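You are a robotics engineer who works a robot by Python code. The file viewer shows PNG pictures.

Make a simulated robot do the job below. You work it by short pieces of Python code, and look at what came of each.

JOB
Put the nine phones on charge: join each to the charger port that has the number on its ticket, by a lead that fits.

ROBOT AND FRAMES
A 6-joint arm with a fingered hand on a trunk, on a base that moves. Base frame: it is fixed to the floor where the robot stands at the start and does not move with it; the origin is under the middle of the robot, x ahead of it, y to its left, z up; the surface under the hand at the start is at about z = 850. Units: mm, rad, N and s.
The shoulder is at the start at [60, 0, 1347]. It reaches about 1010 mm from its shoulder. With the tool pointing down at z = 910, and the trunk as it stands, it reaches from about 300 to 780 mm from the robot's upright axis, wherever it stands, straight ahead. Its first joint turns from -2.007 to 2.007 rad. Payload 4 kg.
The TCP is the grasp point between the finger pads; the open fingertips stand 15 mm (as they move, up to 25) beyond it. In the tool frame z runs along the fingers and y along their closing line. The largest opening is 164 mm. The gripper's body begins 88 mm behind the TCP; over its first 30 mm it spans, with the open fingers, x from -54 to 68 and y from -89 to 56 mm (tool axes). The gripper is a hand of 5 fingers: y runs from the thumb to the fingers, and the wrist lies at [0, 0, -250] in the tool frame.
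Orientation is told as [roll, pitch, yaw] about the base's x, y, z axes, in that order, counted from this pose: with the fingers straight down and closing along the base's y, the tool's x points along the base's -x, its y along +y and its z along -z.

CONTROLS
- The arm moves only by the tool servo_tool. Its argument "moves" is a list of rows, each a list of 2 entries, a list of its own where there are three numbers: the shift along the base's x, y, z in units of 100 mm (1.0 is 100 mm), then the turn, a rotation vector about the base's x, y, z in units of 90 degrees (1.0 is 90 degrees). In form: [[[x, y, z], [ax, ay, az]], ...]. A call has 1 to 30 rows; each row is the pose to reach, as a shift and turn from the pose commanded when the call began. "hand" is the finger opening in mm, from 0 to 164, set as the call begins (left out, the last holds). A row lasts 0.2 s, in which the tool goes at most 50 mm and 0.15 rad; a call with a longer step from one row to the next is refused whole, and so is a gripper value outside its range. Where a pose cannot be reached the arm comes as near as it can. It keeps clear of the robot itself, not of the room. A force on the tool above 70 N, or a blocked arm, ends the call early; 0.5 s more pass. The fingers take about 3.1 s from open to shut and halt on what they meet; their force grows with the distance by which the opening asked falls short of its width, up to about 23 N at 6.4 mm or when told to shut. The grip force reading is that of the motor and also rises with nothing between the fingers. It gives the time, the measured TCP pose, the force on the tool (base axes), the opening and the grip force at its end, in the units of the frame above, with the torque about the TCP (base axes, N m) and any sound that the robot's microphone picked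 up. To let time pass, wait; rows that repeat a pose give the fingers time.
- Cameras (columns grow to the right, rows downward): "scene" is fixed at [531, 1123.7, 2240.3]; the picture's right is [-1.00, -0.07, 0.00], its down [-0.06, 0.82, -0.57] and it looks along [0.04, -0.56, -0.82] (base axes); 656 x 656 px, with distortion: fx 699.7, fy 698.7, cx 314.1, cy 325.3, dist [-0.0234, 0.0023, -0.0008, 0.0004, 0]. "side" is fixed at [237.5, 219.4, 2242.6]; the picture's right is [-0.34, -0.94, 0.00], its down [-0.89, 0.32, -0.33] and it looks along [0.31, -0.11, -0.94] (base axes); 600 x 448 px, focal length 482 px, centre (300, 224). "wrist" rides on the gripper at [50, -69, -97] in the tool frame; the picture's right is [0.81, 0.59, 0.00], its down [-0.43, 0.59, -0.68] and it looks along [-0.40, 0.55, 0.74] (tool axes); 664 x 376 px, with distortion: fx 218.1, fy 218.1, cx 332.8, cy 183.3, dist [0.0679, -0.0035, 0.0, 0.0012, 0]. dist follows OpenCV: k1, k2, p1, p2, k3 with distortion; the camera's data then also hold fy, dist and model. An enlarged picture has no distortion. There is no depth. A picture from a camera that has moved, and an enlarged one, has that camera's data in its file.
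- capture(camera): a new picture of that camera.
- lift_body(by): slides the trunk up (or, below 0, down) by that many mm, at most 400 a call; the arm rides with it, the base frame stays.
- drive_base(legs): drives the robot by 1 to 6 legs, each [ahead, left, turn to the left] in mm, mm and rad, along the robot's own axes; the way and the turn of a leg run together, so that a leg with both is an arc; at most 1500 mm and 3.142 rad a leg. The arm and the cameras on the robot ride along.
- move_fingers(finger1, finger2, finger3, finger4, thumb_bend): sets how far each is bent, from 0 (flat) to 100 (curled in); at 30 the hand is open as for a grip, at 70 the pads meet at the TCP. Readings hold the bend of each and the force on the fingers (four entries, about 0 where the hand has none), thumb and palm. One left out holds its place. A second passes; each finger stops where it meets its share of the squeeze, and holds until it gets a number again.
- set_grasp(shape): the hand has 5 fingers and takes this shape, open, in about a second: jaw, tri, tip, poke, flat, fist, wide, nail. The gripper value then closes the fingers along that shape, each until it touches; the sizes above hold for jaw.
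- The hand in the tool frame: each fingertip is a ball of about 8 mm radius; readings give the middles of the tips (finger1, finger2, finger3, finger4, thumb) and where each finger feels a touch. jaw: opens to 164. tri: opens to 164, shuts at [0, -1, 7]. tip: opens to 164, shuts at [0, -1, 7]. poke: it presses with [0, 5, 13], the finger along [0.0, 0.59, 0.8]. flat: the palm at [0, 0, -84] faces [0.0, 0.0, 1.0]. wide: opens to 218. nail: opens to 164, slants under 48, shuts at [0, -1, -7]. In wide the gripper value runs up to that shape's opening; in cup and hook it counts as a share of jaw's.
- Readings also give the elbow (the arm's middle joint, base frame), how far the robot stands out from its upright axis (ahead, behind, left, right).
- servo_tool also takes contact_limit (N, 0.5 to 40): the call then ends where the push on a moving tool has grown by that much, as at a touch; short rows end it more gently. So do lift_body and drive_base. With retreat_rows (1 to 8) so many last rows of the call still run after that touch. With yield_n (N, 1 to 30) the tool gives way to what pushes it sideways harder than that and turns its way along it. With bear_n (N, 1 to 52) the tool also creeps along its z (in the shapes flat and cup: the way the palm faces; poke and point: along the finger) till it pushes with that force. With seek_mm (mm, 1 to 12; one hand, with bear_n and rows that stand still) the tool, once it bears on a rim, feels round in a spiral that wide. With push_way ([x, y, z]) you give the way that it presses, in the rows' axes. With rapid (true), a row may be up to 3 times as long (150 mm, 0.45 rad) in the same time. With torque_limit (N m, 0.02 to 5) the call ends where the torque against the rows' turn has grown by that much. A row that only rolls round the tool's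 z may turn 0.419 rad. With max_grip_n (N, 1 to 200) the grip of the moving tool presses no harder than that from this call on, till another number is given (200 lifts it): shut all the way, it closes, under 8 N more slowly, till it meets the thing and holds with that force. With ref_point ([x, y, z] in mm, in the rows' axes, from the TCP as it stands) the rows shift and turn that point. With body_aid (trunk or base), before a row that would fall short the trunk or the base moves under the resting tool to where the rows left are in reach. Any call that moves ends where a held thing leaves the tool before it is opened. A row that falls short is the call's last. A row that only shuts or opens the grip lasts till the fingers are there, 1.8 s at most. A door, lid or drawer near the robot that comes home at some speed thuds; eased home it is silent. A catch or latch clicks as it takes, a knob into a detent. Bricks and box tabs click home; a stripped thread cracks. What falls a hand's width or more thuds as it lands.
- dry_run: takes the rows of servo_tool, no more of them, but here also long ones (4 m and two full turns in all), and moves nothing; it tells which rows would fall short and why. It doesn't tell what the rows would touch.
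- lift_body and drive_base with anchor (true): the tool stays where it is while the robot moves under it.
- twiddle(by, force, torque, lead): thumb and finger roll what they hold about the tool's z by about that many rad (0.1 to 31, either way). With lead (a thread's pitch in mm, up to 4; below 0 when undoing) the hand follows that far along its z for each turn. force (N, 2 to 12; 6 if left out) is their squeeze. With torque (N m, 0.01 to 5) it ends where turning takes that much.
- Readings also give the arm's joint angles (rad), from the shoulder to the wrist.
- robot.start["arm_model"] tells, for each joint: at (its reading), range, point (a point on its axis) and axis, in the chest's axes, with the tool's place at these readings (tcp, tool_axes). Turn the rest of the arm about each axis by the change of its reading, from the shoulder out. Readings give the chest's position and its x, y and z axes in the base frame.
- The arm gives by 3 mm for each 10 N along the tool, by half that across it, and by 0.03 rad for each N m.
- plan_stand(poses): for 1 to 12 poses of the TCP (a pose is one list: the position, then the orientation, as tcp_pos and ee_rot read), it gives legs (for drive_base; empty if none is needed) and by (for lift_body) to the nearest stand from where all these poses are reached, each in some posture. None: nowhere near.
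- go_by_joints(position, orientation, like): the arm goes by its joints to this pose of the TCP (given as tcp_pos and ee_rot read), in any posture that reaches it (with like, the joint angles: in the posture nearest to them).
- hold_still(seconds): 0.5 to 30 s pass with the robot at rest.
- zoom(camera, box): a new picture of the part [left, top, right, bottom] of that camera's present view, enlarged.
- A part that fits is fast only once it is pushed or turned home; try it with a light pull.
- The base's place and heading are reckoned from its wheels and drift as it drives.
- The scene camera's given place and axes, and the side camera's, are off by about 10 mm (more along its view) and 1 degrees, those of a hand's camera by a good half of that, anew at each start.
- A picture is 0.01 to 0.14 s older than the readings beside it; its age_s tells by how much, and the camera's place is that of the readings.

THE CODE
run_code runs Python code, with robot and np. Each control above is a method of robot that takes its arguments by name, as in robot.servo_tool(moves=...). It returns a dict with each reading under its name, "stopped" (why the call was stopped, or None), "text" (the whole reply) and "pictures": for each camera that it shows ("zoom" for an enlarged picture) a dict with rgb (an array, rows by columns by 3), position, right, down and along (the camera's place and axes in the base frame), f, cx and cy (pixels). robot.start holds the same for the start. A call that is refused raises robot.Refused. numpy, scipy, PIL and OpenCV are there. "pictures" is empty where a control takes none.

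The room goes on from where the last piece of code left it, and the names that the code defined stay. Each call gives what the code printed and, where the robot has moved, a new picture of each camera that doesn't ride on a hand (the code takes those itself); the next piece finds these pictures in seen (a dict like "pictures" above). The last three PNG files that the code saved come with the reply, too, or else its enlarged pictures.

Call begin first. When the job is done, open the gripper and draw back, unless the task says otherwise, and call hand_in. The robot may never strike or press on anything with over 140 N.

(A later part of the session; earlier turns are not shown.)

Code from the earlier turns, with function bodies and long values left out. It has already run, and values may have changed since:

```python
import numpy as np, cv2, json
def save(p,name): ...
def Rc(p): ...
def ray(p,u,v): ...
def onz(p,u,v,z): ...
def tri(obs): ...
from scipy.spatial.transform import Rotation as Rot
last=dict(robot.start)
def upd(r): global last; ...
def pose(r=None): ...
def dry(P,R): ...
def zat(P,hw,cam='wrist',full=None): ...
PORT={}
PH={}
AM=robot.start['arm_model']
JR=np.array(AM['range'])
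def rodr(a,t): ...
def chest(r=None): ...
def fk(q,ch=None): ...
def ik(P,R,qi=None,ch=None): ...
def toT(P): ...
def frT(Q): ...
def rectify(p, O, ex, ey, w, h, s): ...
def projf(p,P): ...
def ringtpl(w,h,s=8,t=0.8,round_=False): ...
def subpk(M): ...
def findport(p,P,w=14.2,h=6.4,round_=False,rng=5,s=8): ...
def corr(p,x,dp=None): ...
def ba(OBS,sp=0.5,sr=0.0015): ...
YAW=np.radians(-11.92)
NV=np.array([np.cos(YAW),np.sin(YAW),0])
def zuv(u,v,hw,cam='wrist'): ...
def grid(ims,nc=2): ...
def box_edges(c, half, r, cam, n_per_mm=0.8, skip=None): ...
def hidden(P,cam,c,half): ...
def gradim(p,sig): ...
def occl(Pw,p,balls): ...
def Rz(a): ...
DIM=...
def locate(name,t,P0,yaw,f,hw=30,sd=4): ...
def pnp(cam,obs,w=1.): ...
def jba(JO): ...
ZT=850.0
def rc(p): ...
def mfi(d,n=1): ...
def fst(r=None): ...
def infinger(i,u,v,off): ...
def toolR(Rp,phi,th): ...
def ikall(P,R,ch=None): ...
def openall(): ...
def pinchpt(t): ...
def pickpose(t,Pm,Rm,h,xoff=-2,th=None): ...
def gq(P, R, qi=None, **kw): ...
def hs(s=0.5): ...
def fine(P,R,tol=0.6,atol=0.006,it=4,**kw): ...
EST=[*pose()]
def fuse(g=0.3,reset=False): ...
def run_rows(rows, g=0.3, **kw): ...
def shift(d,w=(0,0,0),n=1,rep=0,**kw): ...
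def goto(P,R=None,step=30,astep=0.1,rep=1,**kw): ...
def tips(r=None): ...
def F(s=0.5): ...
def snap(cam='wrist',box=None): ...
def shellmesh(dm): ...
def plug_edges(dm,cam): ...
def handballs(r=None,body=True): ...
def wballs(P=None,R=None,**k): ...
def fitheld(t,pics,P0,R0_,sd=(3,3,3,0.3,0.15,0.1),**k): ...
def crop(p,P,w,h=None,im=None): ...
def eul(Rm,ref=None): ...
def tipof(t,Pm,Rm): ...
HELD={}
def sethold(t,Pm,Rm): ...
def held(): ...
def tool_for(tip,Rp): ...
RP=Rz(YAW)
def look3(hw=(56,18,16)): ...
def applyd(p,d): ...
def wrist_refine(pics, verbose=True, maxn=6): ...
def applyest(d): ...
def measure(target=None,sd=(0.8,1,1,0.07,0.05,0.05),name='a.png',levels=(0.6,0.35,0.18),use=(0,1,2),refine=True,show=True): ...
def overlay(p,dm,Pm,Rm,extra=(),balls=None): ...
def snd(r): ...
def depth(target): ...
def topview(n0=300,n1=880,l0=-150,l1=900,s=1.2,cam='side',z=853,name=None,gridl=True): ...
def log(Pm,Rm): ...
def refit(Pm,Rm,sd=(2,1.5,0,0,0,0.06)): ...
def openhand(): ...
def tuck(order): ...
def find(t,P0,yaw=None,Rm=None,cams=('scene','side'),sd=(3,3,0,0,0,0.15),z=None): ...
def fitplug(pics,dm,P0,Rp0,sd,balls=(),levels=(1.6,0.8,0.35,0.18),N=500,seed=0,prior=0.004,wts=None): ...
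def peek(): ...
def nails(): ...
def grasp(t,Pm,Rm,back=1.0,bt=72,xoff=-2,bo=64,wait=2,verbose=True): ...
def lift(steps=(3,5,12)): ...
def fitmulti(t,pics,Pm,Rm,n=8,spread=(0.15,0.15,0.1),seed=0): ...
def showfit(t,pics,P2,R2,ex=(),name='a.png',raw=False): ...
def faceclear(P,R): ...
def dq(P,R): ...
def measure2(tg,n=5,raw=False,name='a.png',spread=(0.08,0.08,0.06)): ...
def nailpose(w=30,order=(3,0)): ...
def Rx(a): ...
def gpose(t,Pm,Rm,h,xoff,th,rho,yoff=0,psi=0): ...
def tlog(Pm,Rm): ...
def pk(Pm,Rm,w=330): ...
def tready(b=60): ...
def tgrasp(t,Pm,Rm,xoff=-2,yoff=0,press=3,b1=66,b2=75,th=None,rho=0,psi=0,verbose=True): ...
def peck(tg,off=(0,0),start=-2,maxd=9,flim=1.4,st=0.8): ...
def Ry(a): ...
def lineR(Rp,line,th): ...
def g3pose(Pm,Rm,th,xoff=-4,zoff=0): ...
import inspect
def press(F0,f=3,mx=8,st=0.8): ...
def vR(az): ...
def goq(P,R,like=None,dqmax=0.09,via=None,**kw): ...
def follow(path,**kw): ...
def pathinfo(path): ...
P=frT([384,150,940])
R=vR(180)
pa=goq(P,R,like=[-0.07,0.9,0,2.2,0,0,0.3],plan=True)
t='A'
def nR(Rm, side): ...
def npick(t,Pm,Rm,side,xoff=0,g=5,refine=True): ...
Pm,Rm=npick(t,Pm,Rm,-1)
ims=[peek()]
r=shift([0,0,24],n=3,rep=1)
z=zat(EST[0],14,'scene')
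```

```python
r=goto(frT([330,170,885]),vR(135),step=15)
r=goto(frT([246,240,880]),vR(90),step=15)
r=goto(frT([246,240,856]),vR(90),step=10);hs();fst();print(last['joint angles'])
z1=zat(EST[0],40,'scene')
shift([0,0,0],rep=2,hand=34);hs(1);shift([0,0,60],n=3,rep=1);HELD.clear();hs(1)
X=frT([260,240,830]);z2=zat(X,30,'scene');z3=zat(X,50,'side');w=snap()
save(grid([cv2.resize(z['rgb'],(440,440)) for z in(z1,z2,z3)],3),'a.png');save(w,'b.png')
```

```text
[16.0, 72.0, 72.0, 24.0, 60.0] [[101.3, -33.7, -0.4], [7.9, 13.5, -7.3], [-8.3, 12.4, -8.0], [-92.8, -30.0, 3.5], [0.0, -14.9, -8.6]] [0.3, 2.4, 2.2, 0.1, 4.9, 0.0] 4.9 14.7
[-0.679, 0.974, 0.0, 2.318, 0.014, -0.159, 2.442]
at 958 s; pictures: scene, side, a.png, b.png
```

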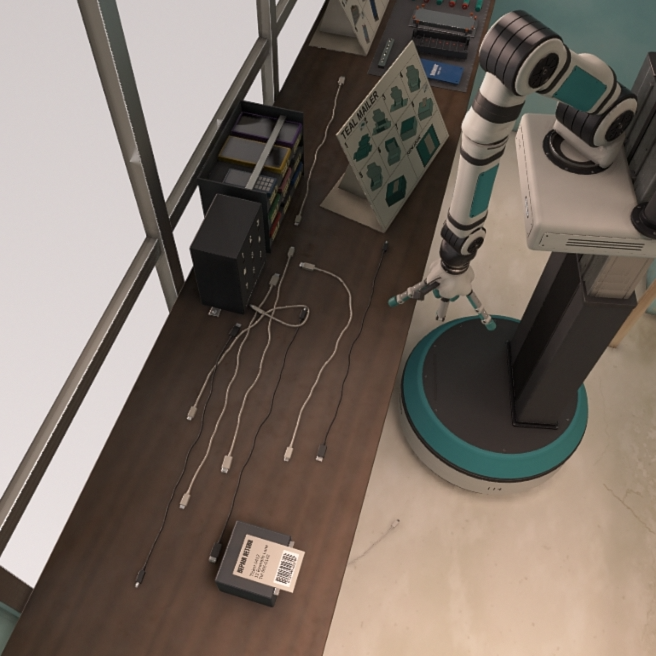

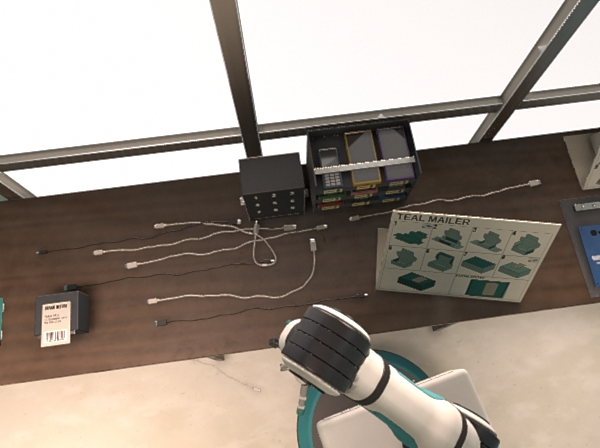

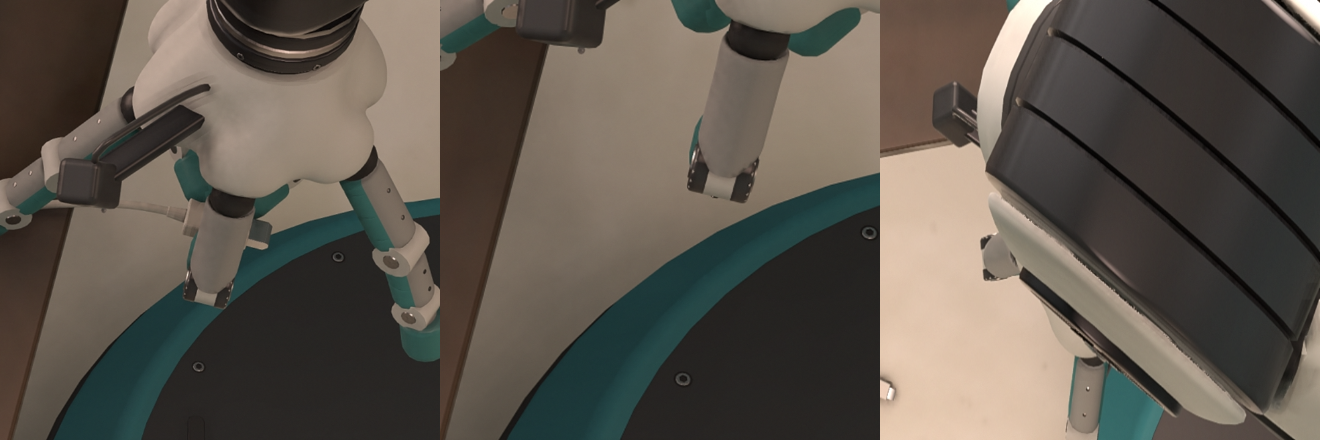

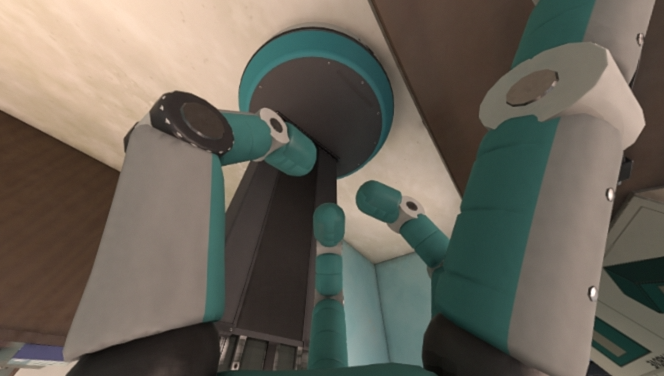

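```python
s=snap('scene');X=onz(s,395,522,4) if False else None
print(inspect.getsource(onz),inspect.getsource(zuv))
z1=snap('scene',[320,480,440,600]);z2=snap('side',[170,330,290,420])
save(np.hstack([cv2.resize(z1['rgb'],(656,656)),cv2.resize(z2['rgb'],(878,656))]),'a.png')
```

```text
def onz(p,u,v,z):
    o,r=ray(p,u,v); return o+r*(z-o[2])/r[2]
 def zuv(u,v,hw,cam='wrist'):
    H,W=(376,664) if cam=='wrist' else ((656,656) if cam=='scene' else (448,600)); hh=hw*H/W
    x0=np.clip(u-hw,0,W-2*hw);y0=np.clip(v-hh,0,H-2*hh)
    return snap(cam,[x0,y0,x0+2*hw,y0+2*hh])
at 958 s; pictures: a.png
```

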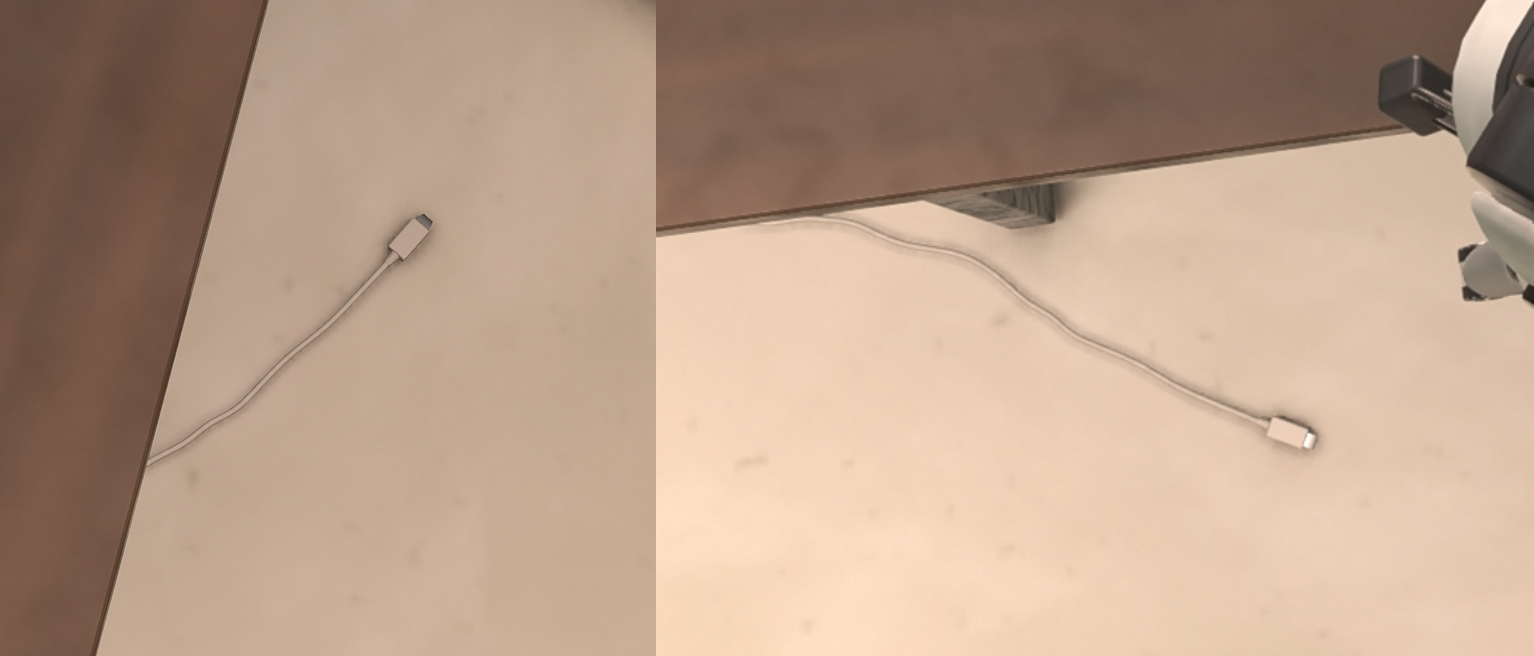

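```python
H2,W2=z2['rgb'].shape[:2];H1,W1=z1['rgb'].shape[:2];print(H1,W1,H2,W2)
def px2(u,v): return (u-656)*W2/878,v*H2/656
a=onz(z1,409*W1/656,238*H1/656,6);b=onz(z2,*px2(1287,433),6);print(toT(a),toT(b))
a2=onz(z1,425*W1/656,219*H1/656,6);print(toT(a2))
for uv in((1056,218),(1012,228),(1053,185)): print('leg',toT(onz(z2,*px2(*uv),0)))
for uv in((680,233),(1380,134),(680,228)): print('edge',toT(onz(z2,*px2(*uv),850)))
print('edge',toT(onz(z1,267,0,850)),toT(onz(z1,96,655,850)))
cp,cR=chest()
for dz in(-650,-750,-800,-860):
    P=a.copy();P[2]=5
    for az in(150,-30):
        q,e=ik(P,vR(az),[-0.9,1,0,2,0,0,1],ch=(cp+[0,0,dz],cR));pts=fk(q,(cp+[0,0,dz],cR))[2]
        print(dz,az,q.round(2),round(e,1),'elbow',toT(pts[3]).round(),'wrist',toT(pts[5]).round())
save(snap('side'),'a.png')
```

```text
656 656 448 600
[211.92 464.35   6.  ] [211.99 464.64   6.  ]
[205.33 450.49   6.  ]
leg [356.55 594.09   0.  ]
leg [354.23 621.63   0.  ]
leg [376.53 594.3    0.  ]
edge [306.77 614.48 850.  ]
edge [307.57 342.26 850.  ]
edge [308.64 614.39 850.  ]
edge [308.74 672.07 850.  ] [308.02 919.71 850.  ]
-650 150 [-1.04  1.62  0.    1.3   0.    0.22  1.76] 0.0 elbow [171. 344. 641.] wrist [212. 464. 255.]
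-650 -30 [-1.04  1.62  0.    1.3   0.    0.22 -1.38] 0.0 elbow [171. 344. 641.] wrist [212. 464. 255.]
-750 150 [-1.04  1.33  0.    1.59  0.    0.22  1.76] 0.0 elbow [171. 346. 641.] wrist [212. 464. 255.]
-750 -30 [-1.04  1.33  0.    1.59  0.    0.22 -1.38] 0.0 elbow [171. 346. 641.] wrist [212. 464. 255.]
-800 150 [-1.04  1.2   0.    1.7   0.    0.24  1.76] 0.0 elbow [168. 337. 638.] wrist [212. 464. 255.]
-800 -30 [-1.04  1.2   0.    1.7   0.    0.24 -1.38] 0.0 elbow [168. 337. 638.] wrist [212. 464. 255.]
-860 150 [-1.04  1.04  0.    1.81  0.    0.29  1.76] 0.0 elbow [162. 320. 631.] wrist [212. 464. 255.]
-860 -30 [-1.04  1.04  0.    1.81  0.    0.29 -1.38] 0.0 elbow [162. 320. 631.] wrist [212. 464. 255.]
at 958 s; pictures: a.png
```

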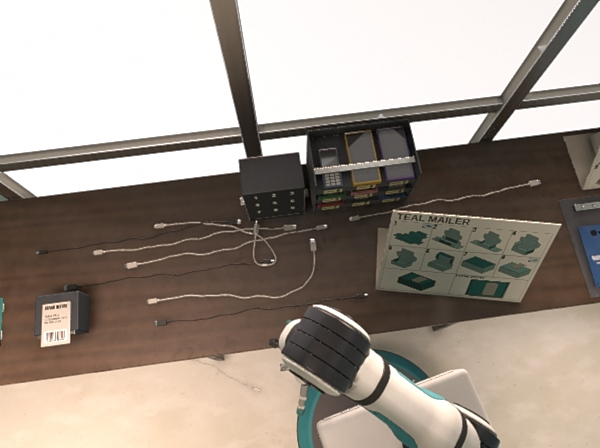

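```python
s=snap('scene');print('chest plate',[toT(onz(s,u,v,1200)).round() for u,v in((515,132),(528,246))])
goto(frT([150,464,900]),vR(155),step=25);print(last['joint angles'])
for by in(-350,-350):
    r=upd(robot.lift_body(by=by,contact_limit=15));fuse(reset=True);print(r['stopped'],toT(EST[0]),r['chest position'])
    if r['stopped']: break
save(snap(),'b.png')
```

```text
chest plate [array([ 188.,  -48., 1200.]), array([ 122.,  266., 1200.])]
[-1.155, 0.929, 0.0, 1.927, 0.014, 0.283, 1.794]
None [152.1  463.72 549.7 ] [0.8, 2.1, 997.9]
None [151.07 463.29 198.7 ] [0.4, 2.1, 648.7]
at 1007 s; pictures: scene, side, b.png
```

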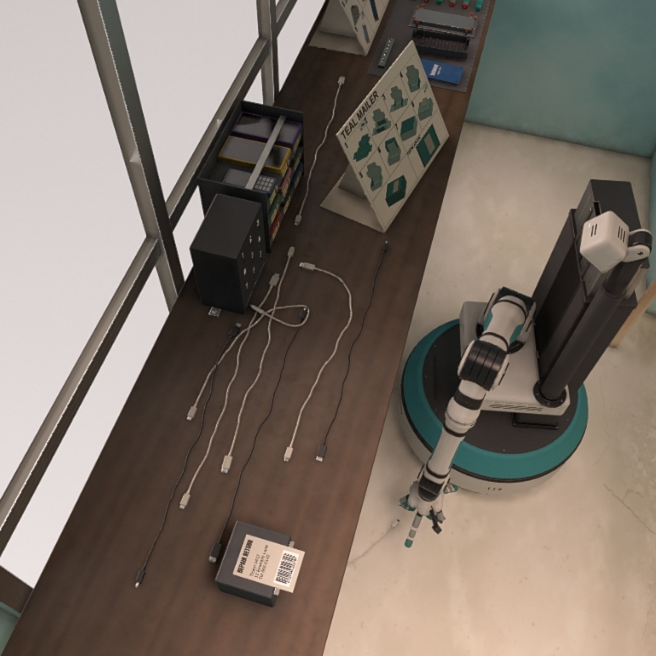

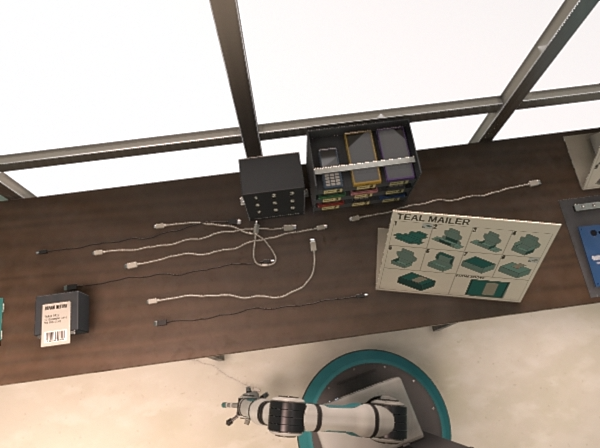

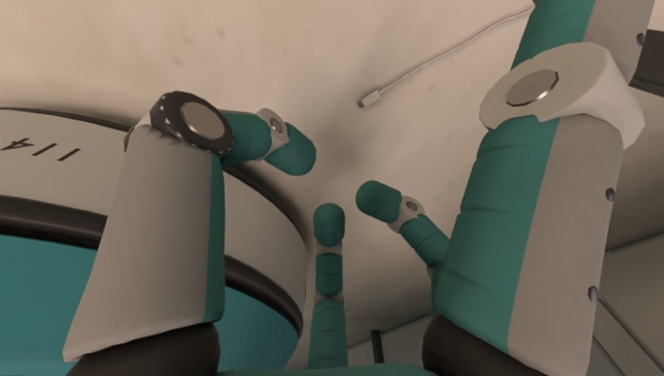

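```python
ZT0=ZT;ZT=0.
goto(frT([212,464,70]),vR(155),step=25);hs()
t='A';Pm,Rm,ims=find(t,frT([212,464.5,4]),yaw=YAW+np.radians(-115),cams=('wrist','scene'),sd=(4,4,2,0,0,0.15))
print(Pm)
def npick(t,Pm,Rm,side,xoff=0,g=5,refine=True):
    R=nR(Rm,side);W=DIM[t]['W'];shift([0,0,0],rep=0,hand=W+11)
    P=Pm+Rm[:,0]*xoff+R@[0,1.7,0];P[2]=ZT+22;goto(P,R);hs()
    if refine: Pm,Rm,ims=find(t,Pm,Rm=Rm,cams=('wrist',),sd=(2,2,0,0,0,0.05));R=nR(Rm,side)
    P=Pm+Rm[:,0]*xoff+R@[0,1.7,0];P[2]=ZT+6;goto(P,R,step=10);F0=F()
    for i in range(10):
        shift([0,0,-1.2],rep=1,g=0.1)
        if min(last['finger forces'][k] for k in(1,2,4))>0.4 or (F()-F0)[2]>4: break
    print('down',toT(EST[0]),last['finger forces'])
    r=shift([0,0,0],rep=2,hand=0,max_grip_n=g);fst();sethold(t,Pm,Rm)
    return Pm,Rm
Pm,Rm=npick(t,Pm,Rm,-1)
ims.append(cv2.resize(peek(),(300,300)))
r=shift([0,0,24],n=3,rep=1);print(r['stopped']);hs();fst();ims.append(cv2.resize(peek(),(300,300)))
ZT=ZT0
save(grid(ims,4),'a.png')
```

```text
find A [213.75 462.93   1.91] [   0.     0.  -118.3] 0.2
[304.75 408.79   1.91]
find A [208.16 463.6    4.  ] [   0.     0.  -117.8] 0.2
down [210.18 463.45  -1.41] [0.1, 1.3, 1.8, 0.0, 2.3, 0.0]
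[6.0, 72.0, 72.0, 0.0, 61.0] [[109.2, -34.7, -8.1], [8.6, 12.0, -6.1], [-9.6, 11.6, -6.9], [-111.0, -36.4, -10.9], [0.0, -14.5, -8.3]] [0.0, 3.9, 2.7, 0.1, 3.6, 0.0] 5.1 12.5
None
[17.0, 73.0, 73.0, 23.0, 61.0] [[98.2, -32.8, 0.7], [8.5, 12.1, -8.1], [-8.5, 12.0, -8.2], [-94.6, -30.1, 2.5], [0.1, -13.0, -8.4]] [0.0, 2.2, 2.3, 0.1, 4.5, 0.1] 4.6 12.6
at 1023 s; pictures: scene, side, a.png
```

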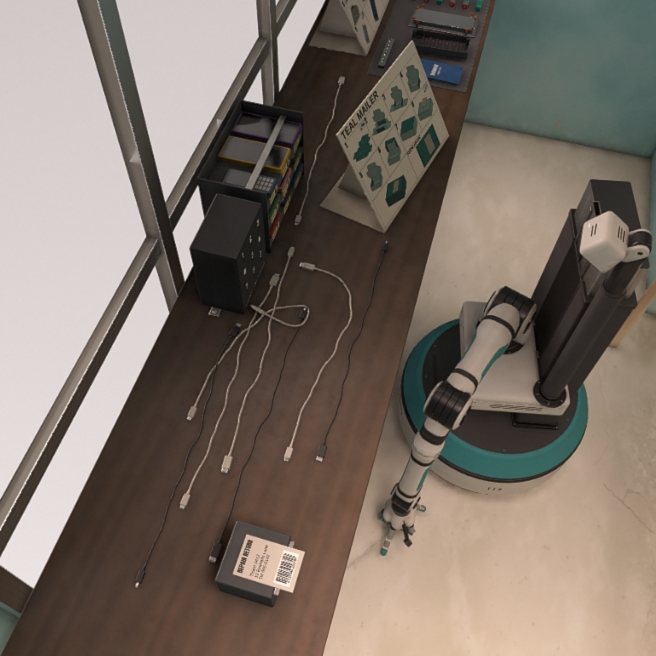

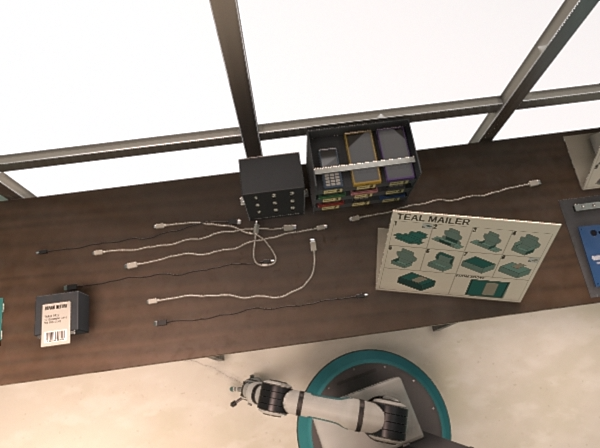

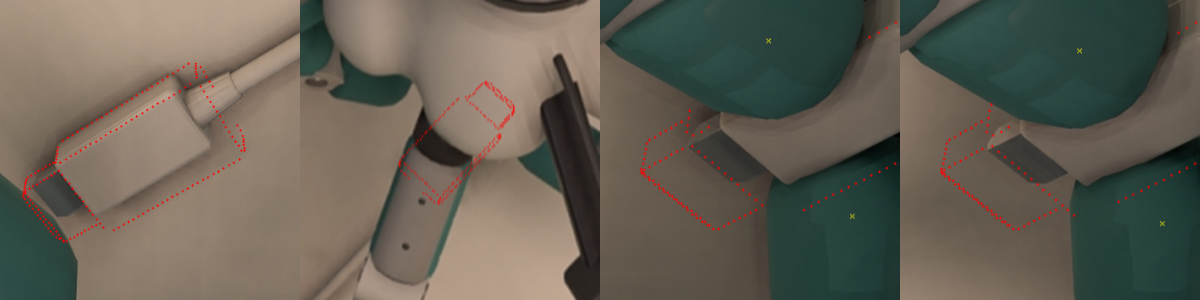

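```python
t='C';HELD['t']='C';HELD['P']=np.array([-0.,-0.7,-4.5])
def fitheld2(cams=('wrist',),sd=(2,1,1.5,0.08,0.06,0.06),name=None,ex=(),raw=False):
    Pm,Rm=held();c=Pm+Rm[:,0]*10;t=HELD['t']
    pics=[zat(c,{'wrist':56,'scene':40,'side':40}[k],k) for k in cams]
    P2,R2,sc,mu=fitplug(pics,DIM[t],Pm,Rm,sd,balls=wballs()[:-2],levels=(1.0,0.6,0.3,0.18),N=350,prior=0.002);sethold(t,P2,R2)
    print('held',HELD['P'].round(1),'nose',HELD['R'][:,0].round(2),'up',HELD['R'][:,2].round(2),round(sc,2))
    return showfit(t,pics,P2,R2,ex,name,raw)
ims=fitheld2()
goto(frT([165,480,200]),vR(150),step=20);fst()
for by in(350,350):
    r=upd(robot.lift_body(by=by));fuse(reset=True);print(r['stopped'],toT(EST[0]),r['chest position'],r['finger forces'])
    if r['stopped']: break
ims+=fitheld2();save(grid(ims,2),'a.png');save(snap(),'b.png')
```

```text
held [-1.7 -0.9 -2.7] nose [-1.    0.01  0.02] up [-0.02  0.06 -1.  ] 0.45
[17.0, 72.0, 73.0, 23.0, 62.0] [[98.2, -32.8, 0.7], [9.5, 12.0, -6.0], [-8.5, 12.0, -8.2], [-94.6, -30.1, 2.5], [-0.5, -13.5, -6.9]] [0.1, 2.5, 2.7, 0.0, 5.5, 0.1] 4.3 11.6
None [165.59 480.67 549.1 ] [1.5, 2.9, 995.6] [0.0, 3.3, 2.2, 0.0, 5.6, 0.0]
None [165.8  479.69 899.3 ] [0.6, 3.3, 1346.1] [0.0, 2.7, 2.4, 0.1, 5.2, 0.0]
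held [-3.3 -1.  -1.7] nose [-0.99  0.11  0.03] up [-0.02  0.05 -1.  ] 0.34
at 1037 s; pictures: scene, side, a.png, b.png
```

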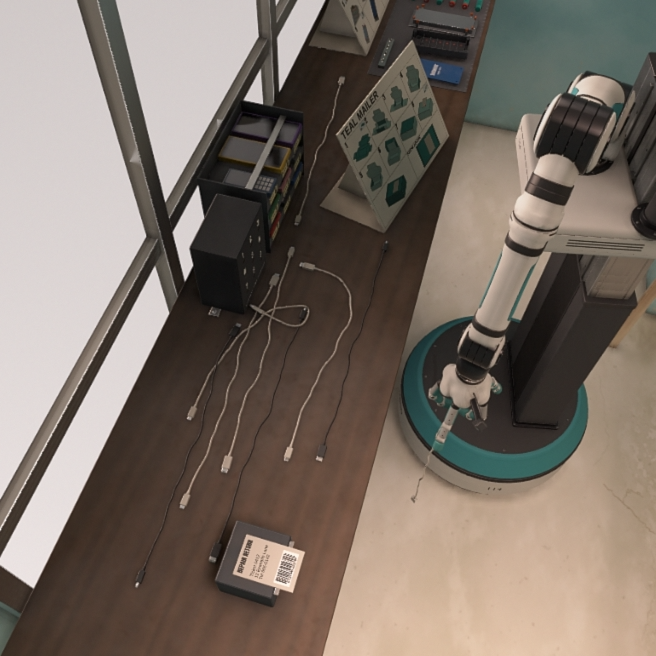

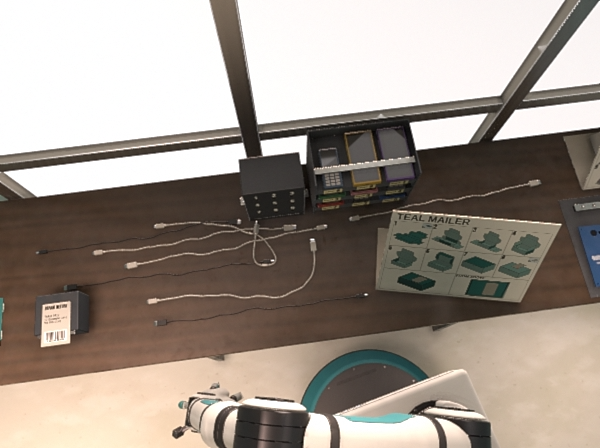

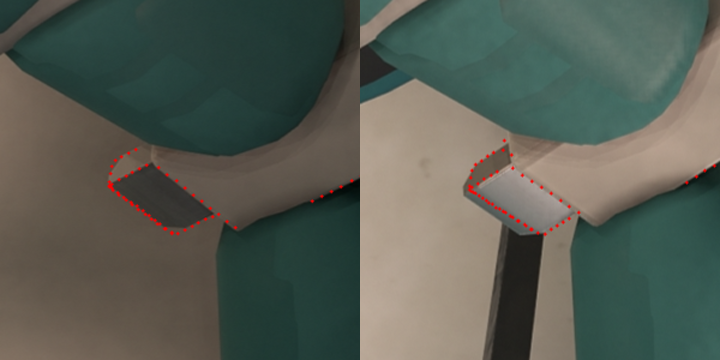

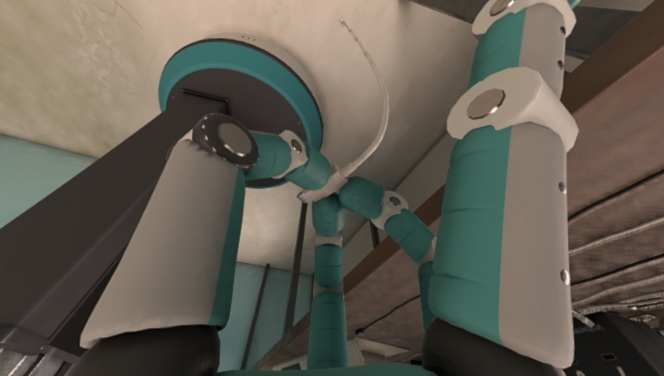

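```python
r=upd(robot.lift_body(by=100));fuse(reset=True)
for P,az in(([165,520,1480],150),([390,500,1480],150),([390,500,1400],150)):
    print(dq(frT(P),vR(az)))
r=gq(frT([170,540,1475]),vR(150),step=25);hs(2);print(toT(EST[0]),last['joint angles'],last['chest position'],last['finger forces'])
save(snap(),'b.png')
```

```text
(array([-1.15,  0.21,  0.  ,  1.58,  0.  ,  1.34,  1.88]), 0.0)
(array([-0.76,  0.42,  0.  ,  1.3 ,  0.  ,  1.41,  1.49]), 1.0)
(array([-0.76,  0.46,  0.  ,  1.44,  0.  ,  1.24,  1.49]), 0.0)
goto err 5.3 0.004 time: 1047.1
tcp_pos: [280.0, 490.9, 1479.3]
ee_rot: [0.002, -0.003, -2.3]
wrist_force: [0.4, 0.2, 0.6]
ft_torque: [-0.02, 0.01, -0.01]
grip_width: 11.9
finger_force: 5.3
shape: nail
bend: [17.0, 73.0
[ 172.57  538.15 1479.3 ] [-1.148, 0.267, 0.0, 1.513, 0.0, 1.361, 1.876] [0.5, 3.6, 1446.5] [0.1, 2.6, 2.7, 0.0, 5.3, 0.0]
at 1049 s; pictures: scene, side, b.png
```

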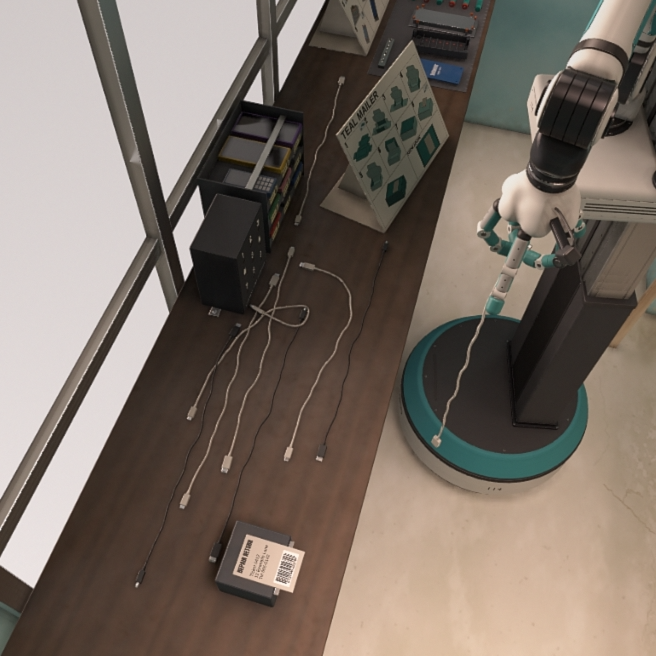

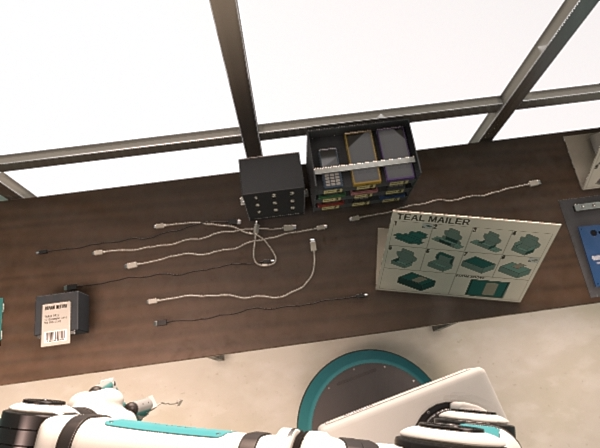

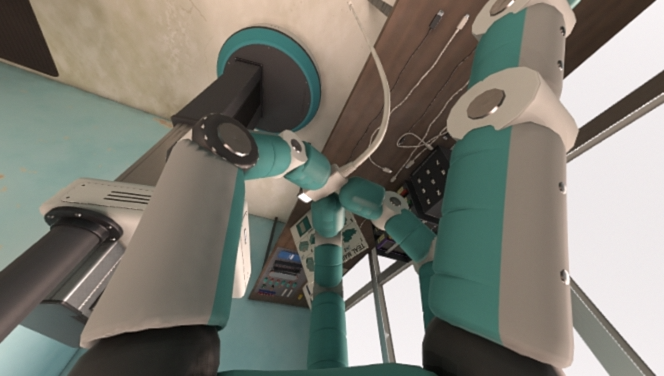

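```python
s=snap('scene');d=snap('side')
Xa=tri([(s,437,441),(d,180,403)]) if False else None
o1,r1=ray(s,437,441);o2,r2=ray(d,180,403);k=np.linalg.lstsq(np.c_[r1,-r2],o2-o1,rcond=None)[0];print(toT(o1+r1*k[0]),toT(o2+r2*k[1]))
r=goto(frT([365,470,1470]),vR(165),step=12);hs(3);print(last['joint angles'])
save(snap(),'b.png')
```

```text
[195.27 582.49 926.73] [195.21 582.5  926.74]
[-0.775, 0.304, 0.0, 1.492, -0.002, 1.342, 1.25]
at 1057 s; pictures: scene, side, b.png
```

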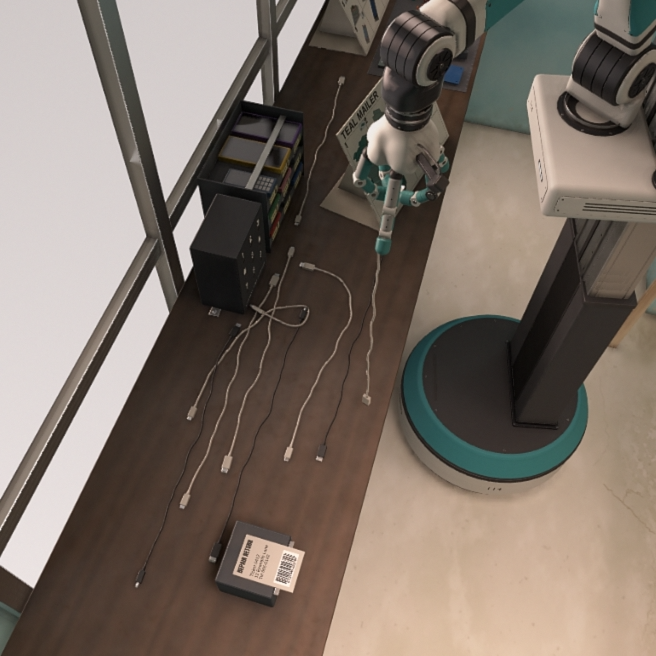

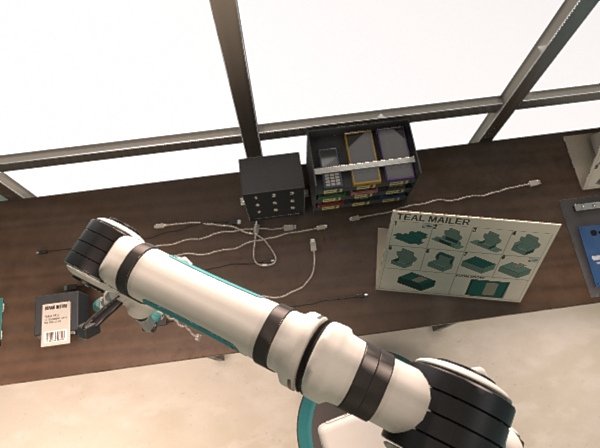

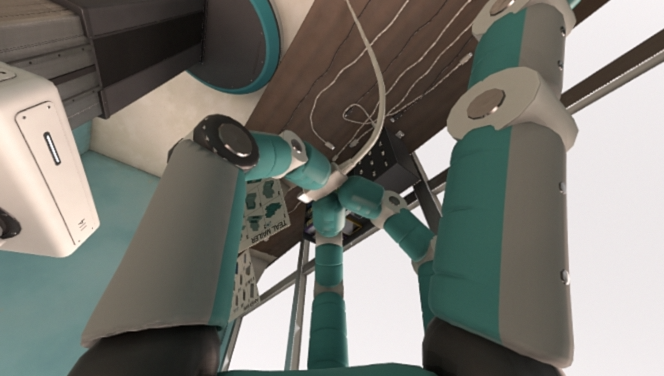

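```python
goto(frT([378,590,1440]),vR(180),step=10);hs(2)
goto(frT([378,560,1390]),vR(180),step=8)
goto(frT([378,440,1250]),vR(180),step=12)
goto(frT([378,290,1050]),vR(180),step=14)
r=upd(robot.lift_body(by=-100,anchor=True));fuse(reset=True)
goto(frT([378,170,900]),vR(180),step=14)
goto(frT([378,140,855]),vR(180),step=10);fst()
shift([0,0,0],rep=2,hand=26);hs(0.5);shift([0,0,70],n=3,rep=1);HELD.clear();print(last['chest position'])
topview(280,720,0,800,s=1.4,cam='scene',name='b.png')
```

```text
goto err 20.0 0.038 time: 1061.2
tcp_pos: [486.1, 480.1, 1442.3]
ee_rot: [0.0, 0.014, -1.814]
wrist_force: [-0.3, -0.1, -1.0]
ft_torque: [-0.02, -0.01, 0.01]
grip_width: 12.3
finger_force: 4.7
shape: nail
bend: [17.0, 73
[16.0, 73.0, 73.0, 21.0, 62.0] [[99.5, -32.7, -0.1], [7.9, 11.3, -8.5], [-8.0, 10.8, -6.8], [-95.8, -32.3, 1.2], [0.0, -13.6, -7.6]] [2.0, 2.6, 2.0, 8.5, 4.7, 0.0] 5.0 11.8
[2.5, 1.1, 1345.9]
at 1086 s; pictures: scene, side, b.png
```

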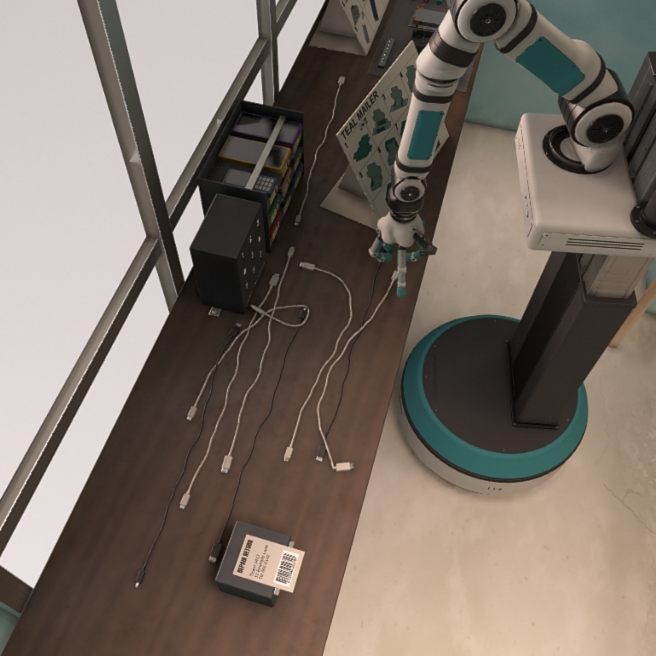

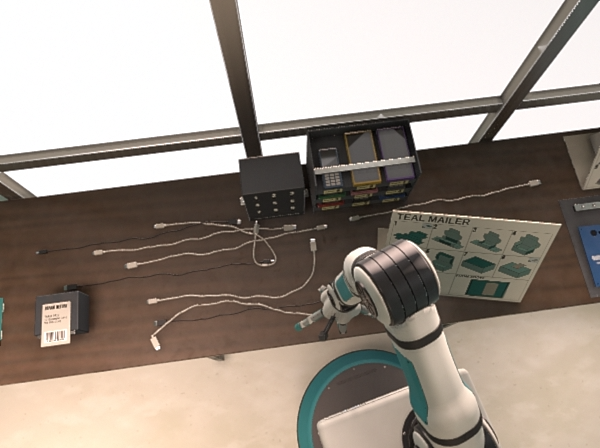

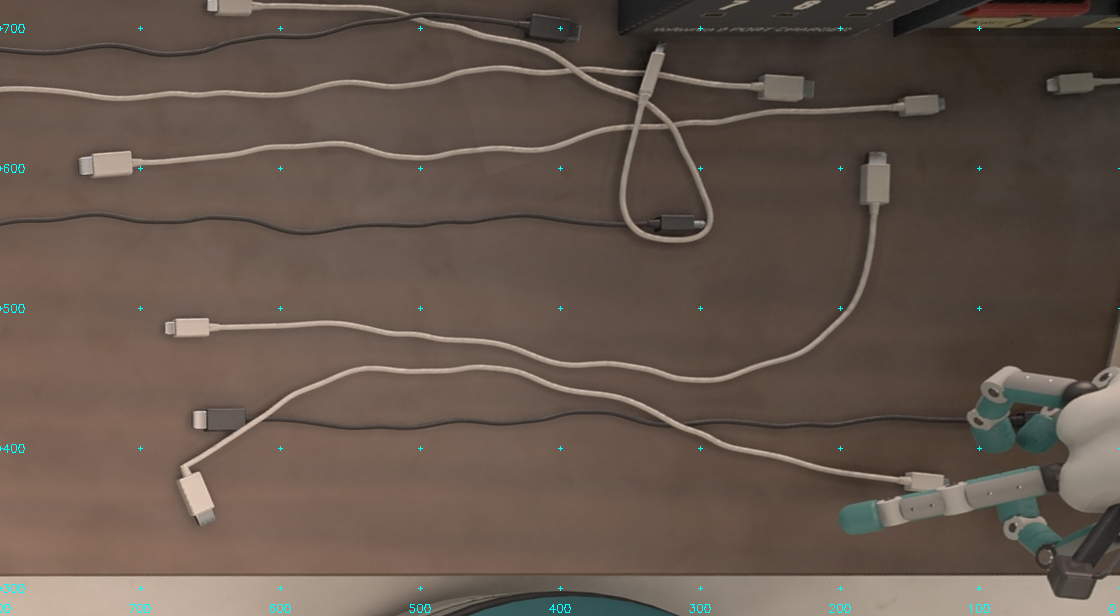

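```python
z1=zat(frT([375,660,854]),16,'scene');z2=zat(frT([570,175,854]),16,'scene')
save(np.hstack([z1['rgb'],z2['rgb']]),'a.png')
```

```text
at 1086 s; pictures: a.png
```

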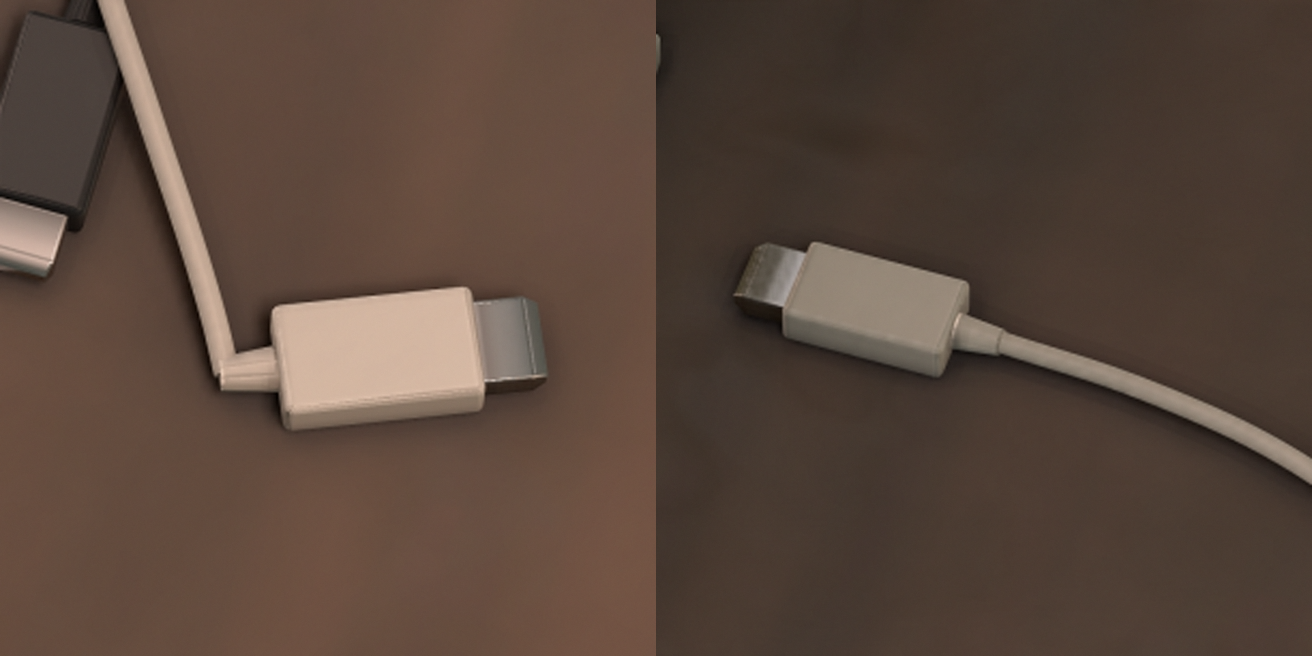

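```python
goto(frT([520,250,980]),vR(180),step=25)
r=upd(robot.lift_body(by=-300,anchor=True));fuse(reset=True);print(r['stopped'],r['chest position'],r['joint angles'],toT(EST[0]))
t='A';Pm,Rm,ims=find(t,frT([587,175,854]),yaw=YAW,cams=('scene',))
def fR(Rp,th): return toolR(Rp,-np.pi/2,np.radians(th))
for P,R in((frT([560,175,860]),fR(Rm,22)),(PORT[9]-25*NV,fR(RP,76)),(PORT[9]-25*NV,fR(RP,55)),(PORT[1]-25*NV,fR(RP,76)),(PH[7]-25*NV,fR(RP,76)),(PH[8]-25*NV,fR(RP@Rz(-0.2),76))):
    print([np.round(q,2).tolist() for q in ikall(P,R)])
save(ims[0],'a.png')
```

```text
None [1.8, 2.3, 1047.2] [-0.264, 0.284, 0.0, 1.745, 0.003, 1.103, 0.466] [521.34 249.36 979.4 ]
find A [587.78 175.98 854.  ] [ 0.   0.  -0.6] 0.31
[[-0.17, 0.31, 0.0, 2.12, -0.39, 0.38, -2.41], [-0.17, 0.31, 0.0, 2.12, 2.75, -0.38, 0.73]]
[[-0.31, 0.59, 0.0, 2.15, -2.53, 0.98, -0.24], [-0.31, 0.59, 0.0, 2.15, 0.62, -0.98, 2.91]]
[[-0.27, 0.44, 0.0, 2.07, -2.16, 0.47, -0.64], [-0.27, 0.44, 0.0, 2.07, 0.99, -0.47, 2.5]]
[[-0.49, 0.43, 0.0, 1.98, -2.13, 0.83, -0.62], [-0.49, 0.43, 0.0, 1.98, 1.01, -0.83, 2.52]]
[[-0.04, 0.53, 0.0, 2.28, -2.85, 1.01, -0.09]]
[[0.08, 0.17, 0.0, 2.32, -2.65, 0.72, -0.3], [0.08, 0.17, 0.0, 2.32, 0.49, -0.72, 2.84]]
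at 1093 s; pictures: scene, side, a.png
```

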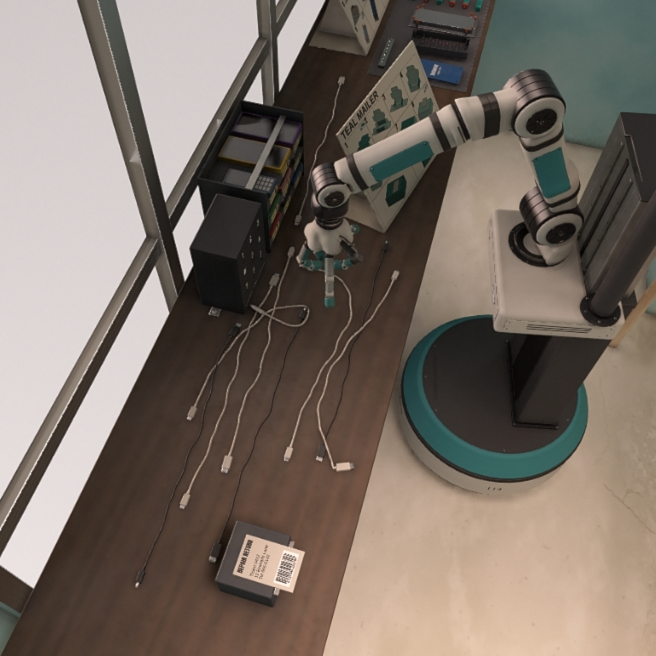

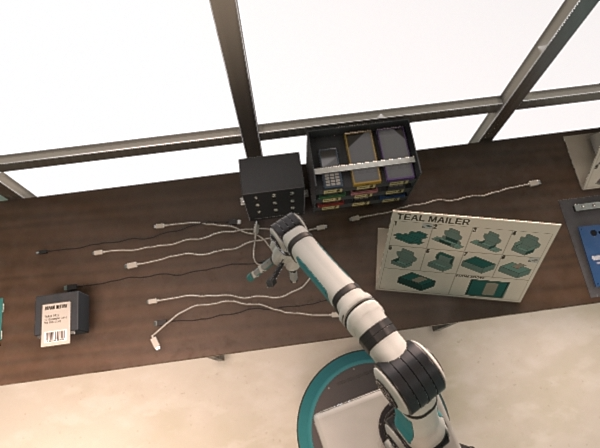

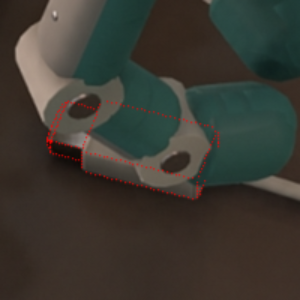

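```python
def forkpose(t,Pm,Rm,th,back,h,yf=14.5):
    R=fR(Rm,th);C=Pm-Rm[:,0]*(DIM[t]['L']/2+back);C[2]=ZT+h
    return C-R@[0,yf,-7.5],R
P,R=forkpose(t,Pm,Rm,22,10,60)
pa=goq(P+[0,0,40],R,like=[-0.17,0.31,0,2.12,-0.39,0.38,-2.41],plan=True);pathinfo(pa);follow(pa);print(last['joint angles'])
shift([0,0,0],rep=1,hand=20)
P,R=forkpose(t,Pm,Rm,22,10,24);goto(P,R,step=20);hs();fst()
Pm,Rm,ims=find(t,Pm,Rm=Rm,cams=('wrist','scene'),sd=(2,2,0,0,0,0.05))
P,R=forkpose(t,Pm,Rm,22,10,13);goto(P,R,step=10);F0=F()
def views(c=None,hw=(56,14)):
    c=EST[0] if c is None else c
    z=zat(c,hw[0]);s=zat(c,hw[1],'scene');return [cv2.resize(z['rgb'],(583,330)),cv2.resize(s['rgb'],(330,330))]
for i in range(12):
    shift([0,0,-1],rep=1,g=0.1)
    if min(last['finger forces'][k] for k in(1,2))>0.8 or (F()-F0)[2]>4: break
PAIR=[1,2,4];log(Pm,Rm);print(F()-F0)
save(np.hstack(views()),'a.png')
```

```text
34 n 524.0 580.0 l 176.0 247.0 z 948.0 978.0
[-0.159, 0.195, 0.0, 1.998, -0.241, 0.606, -2.594]
[0.0, 71.0, 71.0, 0.0, 59.0] [[112.6, -37.0, -11.3], [10.6, 13.9, -7.2], [-9.9, 13.7, -6.5], [-111.2, -35.3, -8.6], [0.8, -17.7, -7.1]] [0.0, 0.0, 0.0, 0.1, 0.0, 0.1] 0.0 19.1
find A [587.73 176.42 854.  ] [ 0.   0.  -1.6] 0.43
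b [71.0, 71.0, 59.0] f [1.7, 0.9, 0.0] tips [[-23.7, -11.0, 4.9], [-23.7, 10.0, 5.6], [5.6, -1.2, 16.7]] touch [[-42.6, -23.0, -5.2], [-42.2, 22.3, -4.8], None] F [ 0.1 -0.2  2. ]
[ 0.05 -0.66  2.23]
at 1109 s; pictures: scene, side, a.png
```

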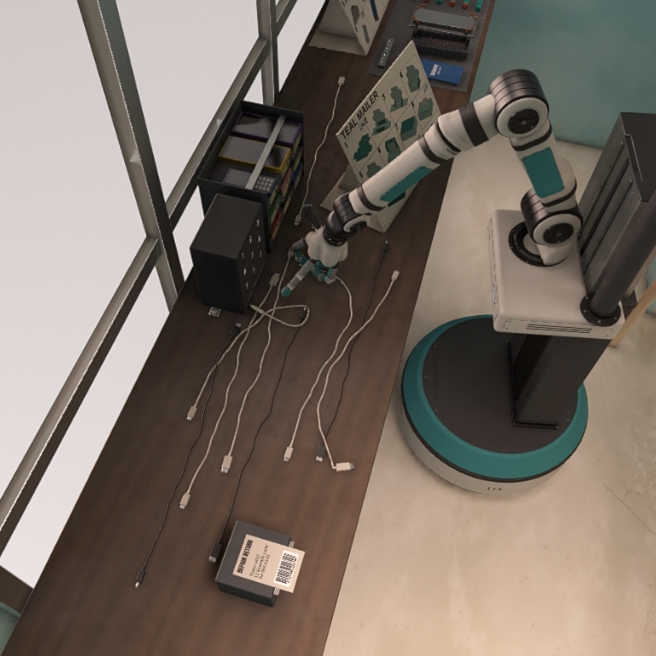

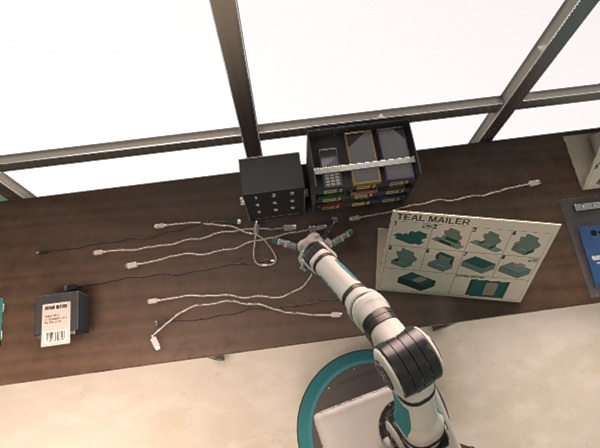

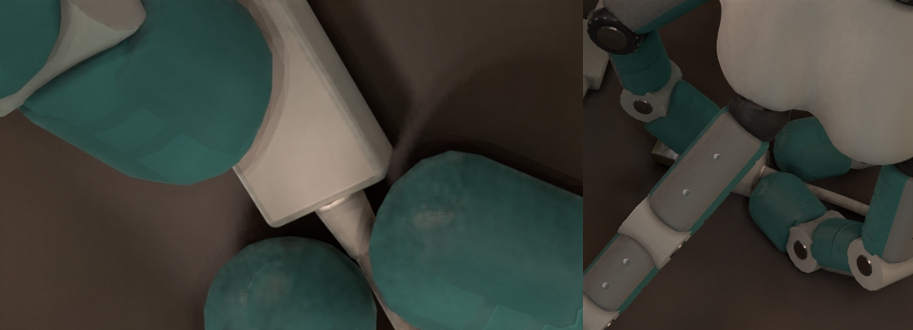

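```python
P,R=forkpose(t,Pm,Rm,16,10,10);goto(P,R,step=5,astep=0.04);F0=F()
def down(f=3,mx=8,fing=(1,2),ff=0.8):
    for i in range(mx):
        if min(last['finger forces'][k] for k in fing)>ff and (F()-F0)[2]>1 or (F()-F0)[2]>f: break
        shift([0,0,-0.8],rep=1,g=0.1)
down();log(Pm,Rm);ims=[np.hstack(views())]
for w in(14,8):
    shift([0,0,0],rep=1,hand=w);hs();down(4,3);log(Pm,Rm)
ims.append(np.hstack(views()))
shift([0,0,14],n=2,rep=1);hs();log(Pm,Rm);ims.append(np.hstack(views()))
save(np.vstack(ims),'a.png')
```

```text
b [71.0, 71.0, 59.0] f [0.7, 1.9, 0.0] tips [[-24.4, -10.7, 3.2], [-23.1, 10.2, 3.3], [7.2, -0.4, 11.6]] touch [[-28.7, -9.1, -5.6], [-26.7, 8.4, -5.5], None] F [-0.5 -0.2  3. ]
b [72.0, 73.0, 62.0] f [1.4, 0.7, 2.0] tips [[-21.0, -8.2, 3.1], [-21.9, 8.7, 3.6], [1.6, 1.7, 10.9]] touch [[-20.1, -2.2, -4.0], [-39.0, 21.3, -5.0], [-2.0, 1.6, 2.3]] F [-0.1  0.6  2.4]
b [73.0, 73.0, 99.0] f [2.5, 2.2, 1.0] tips [[-21.3, -8.1, 4.0], [-19.7, 9.7, 3.9], [-0.5, 1.0, 12.0]] touch [[-18.6, -1.9, -1.4], [-17.8, 1.7, -1.2], [-3.2, 2.4, 3.5]] F [-0.8 -0.3  1. ]
b [73.0, 73.0, 99.0] f [2.2, 1.9, 0.3] tips [[-20.6, -7.9, 19.8], [-19.4, 9.5, 18.1], [-0.2, 0.9, 26.2]] touch [[-19.0, -1.6, 13.2], [-17.7, 1.8, 13.2], [-2.5, -0.6, 18.1]] F [ 0.5  0.2 -0. ]
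at 1123 s; pictures: scene, side, a.png
```

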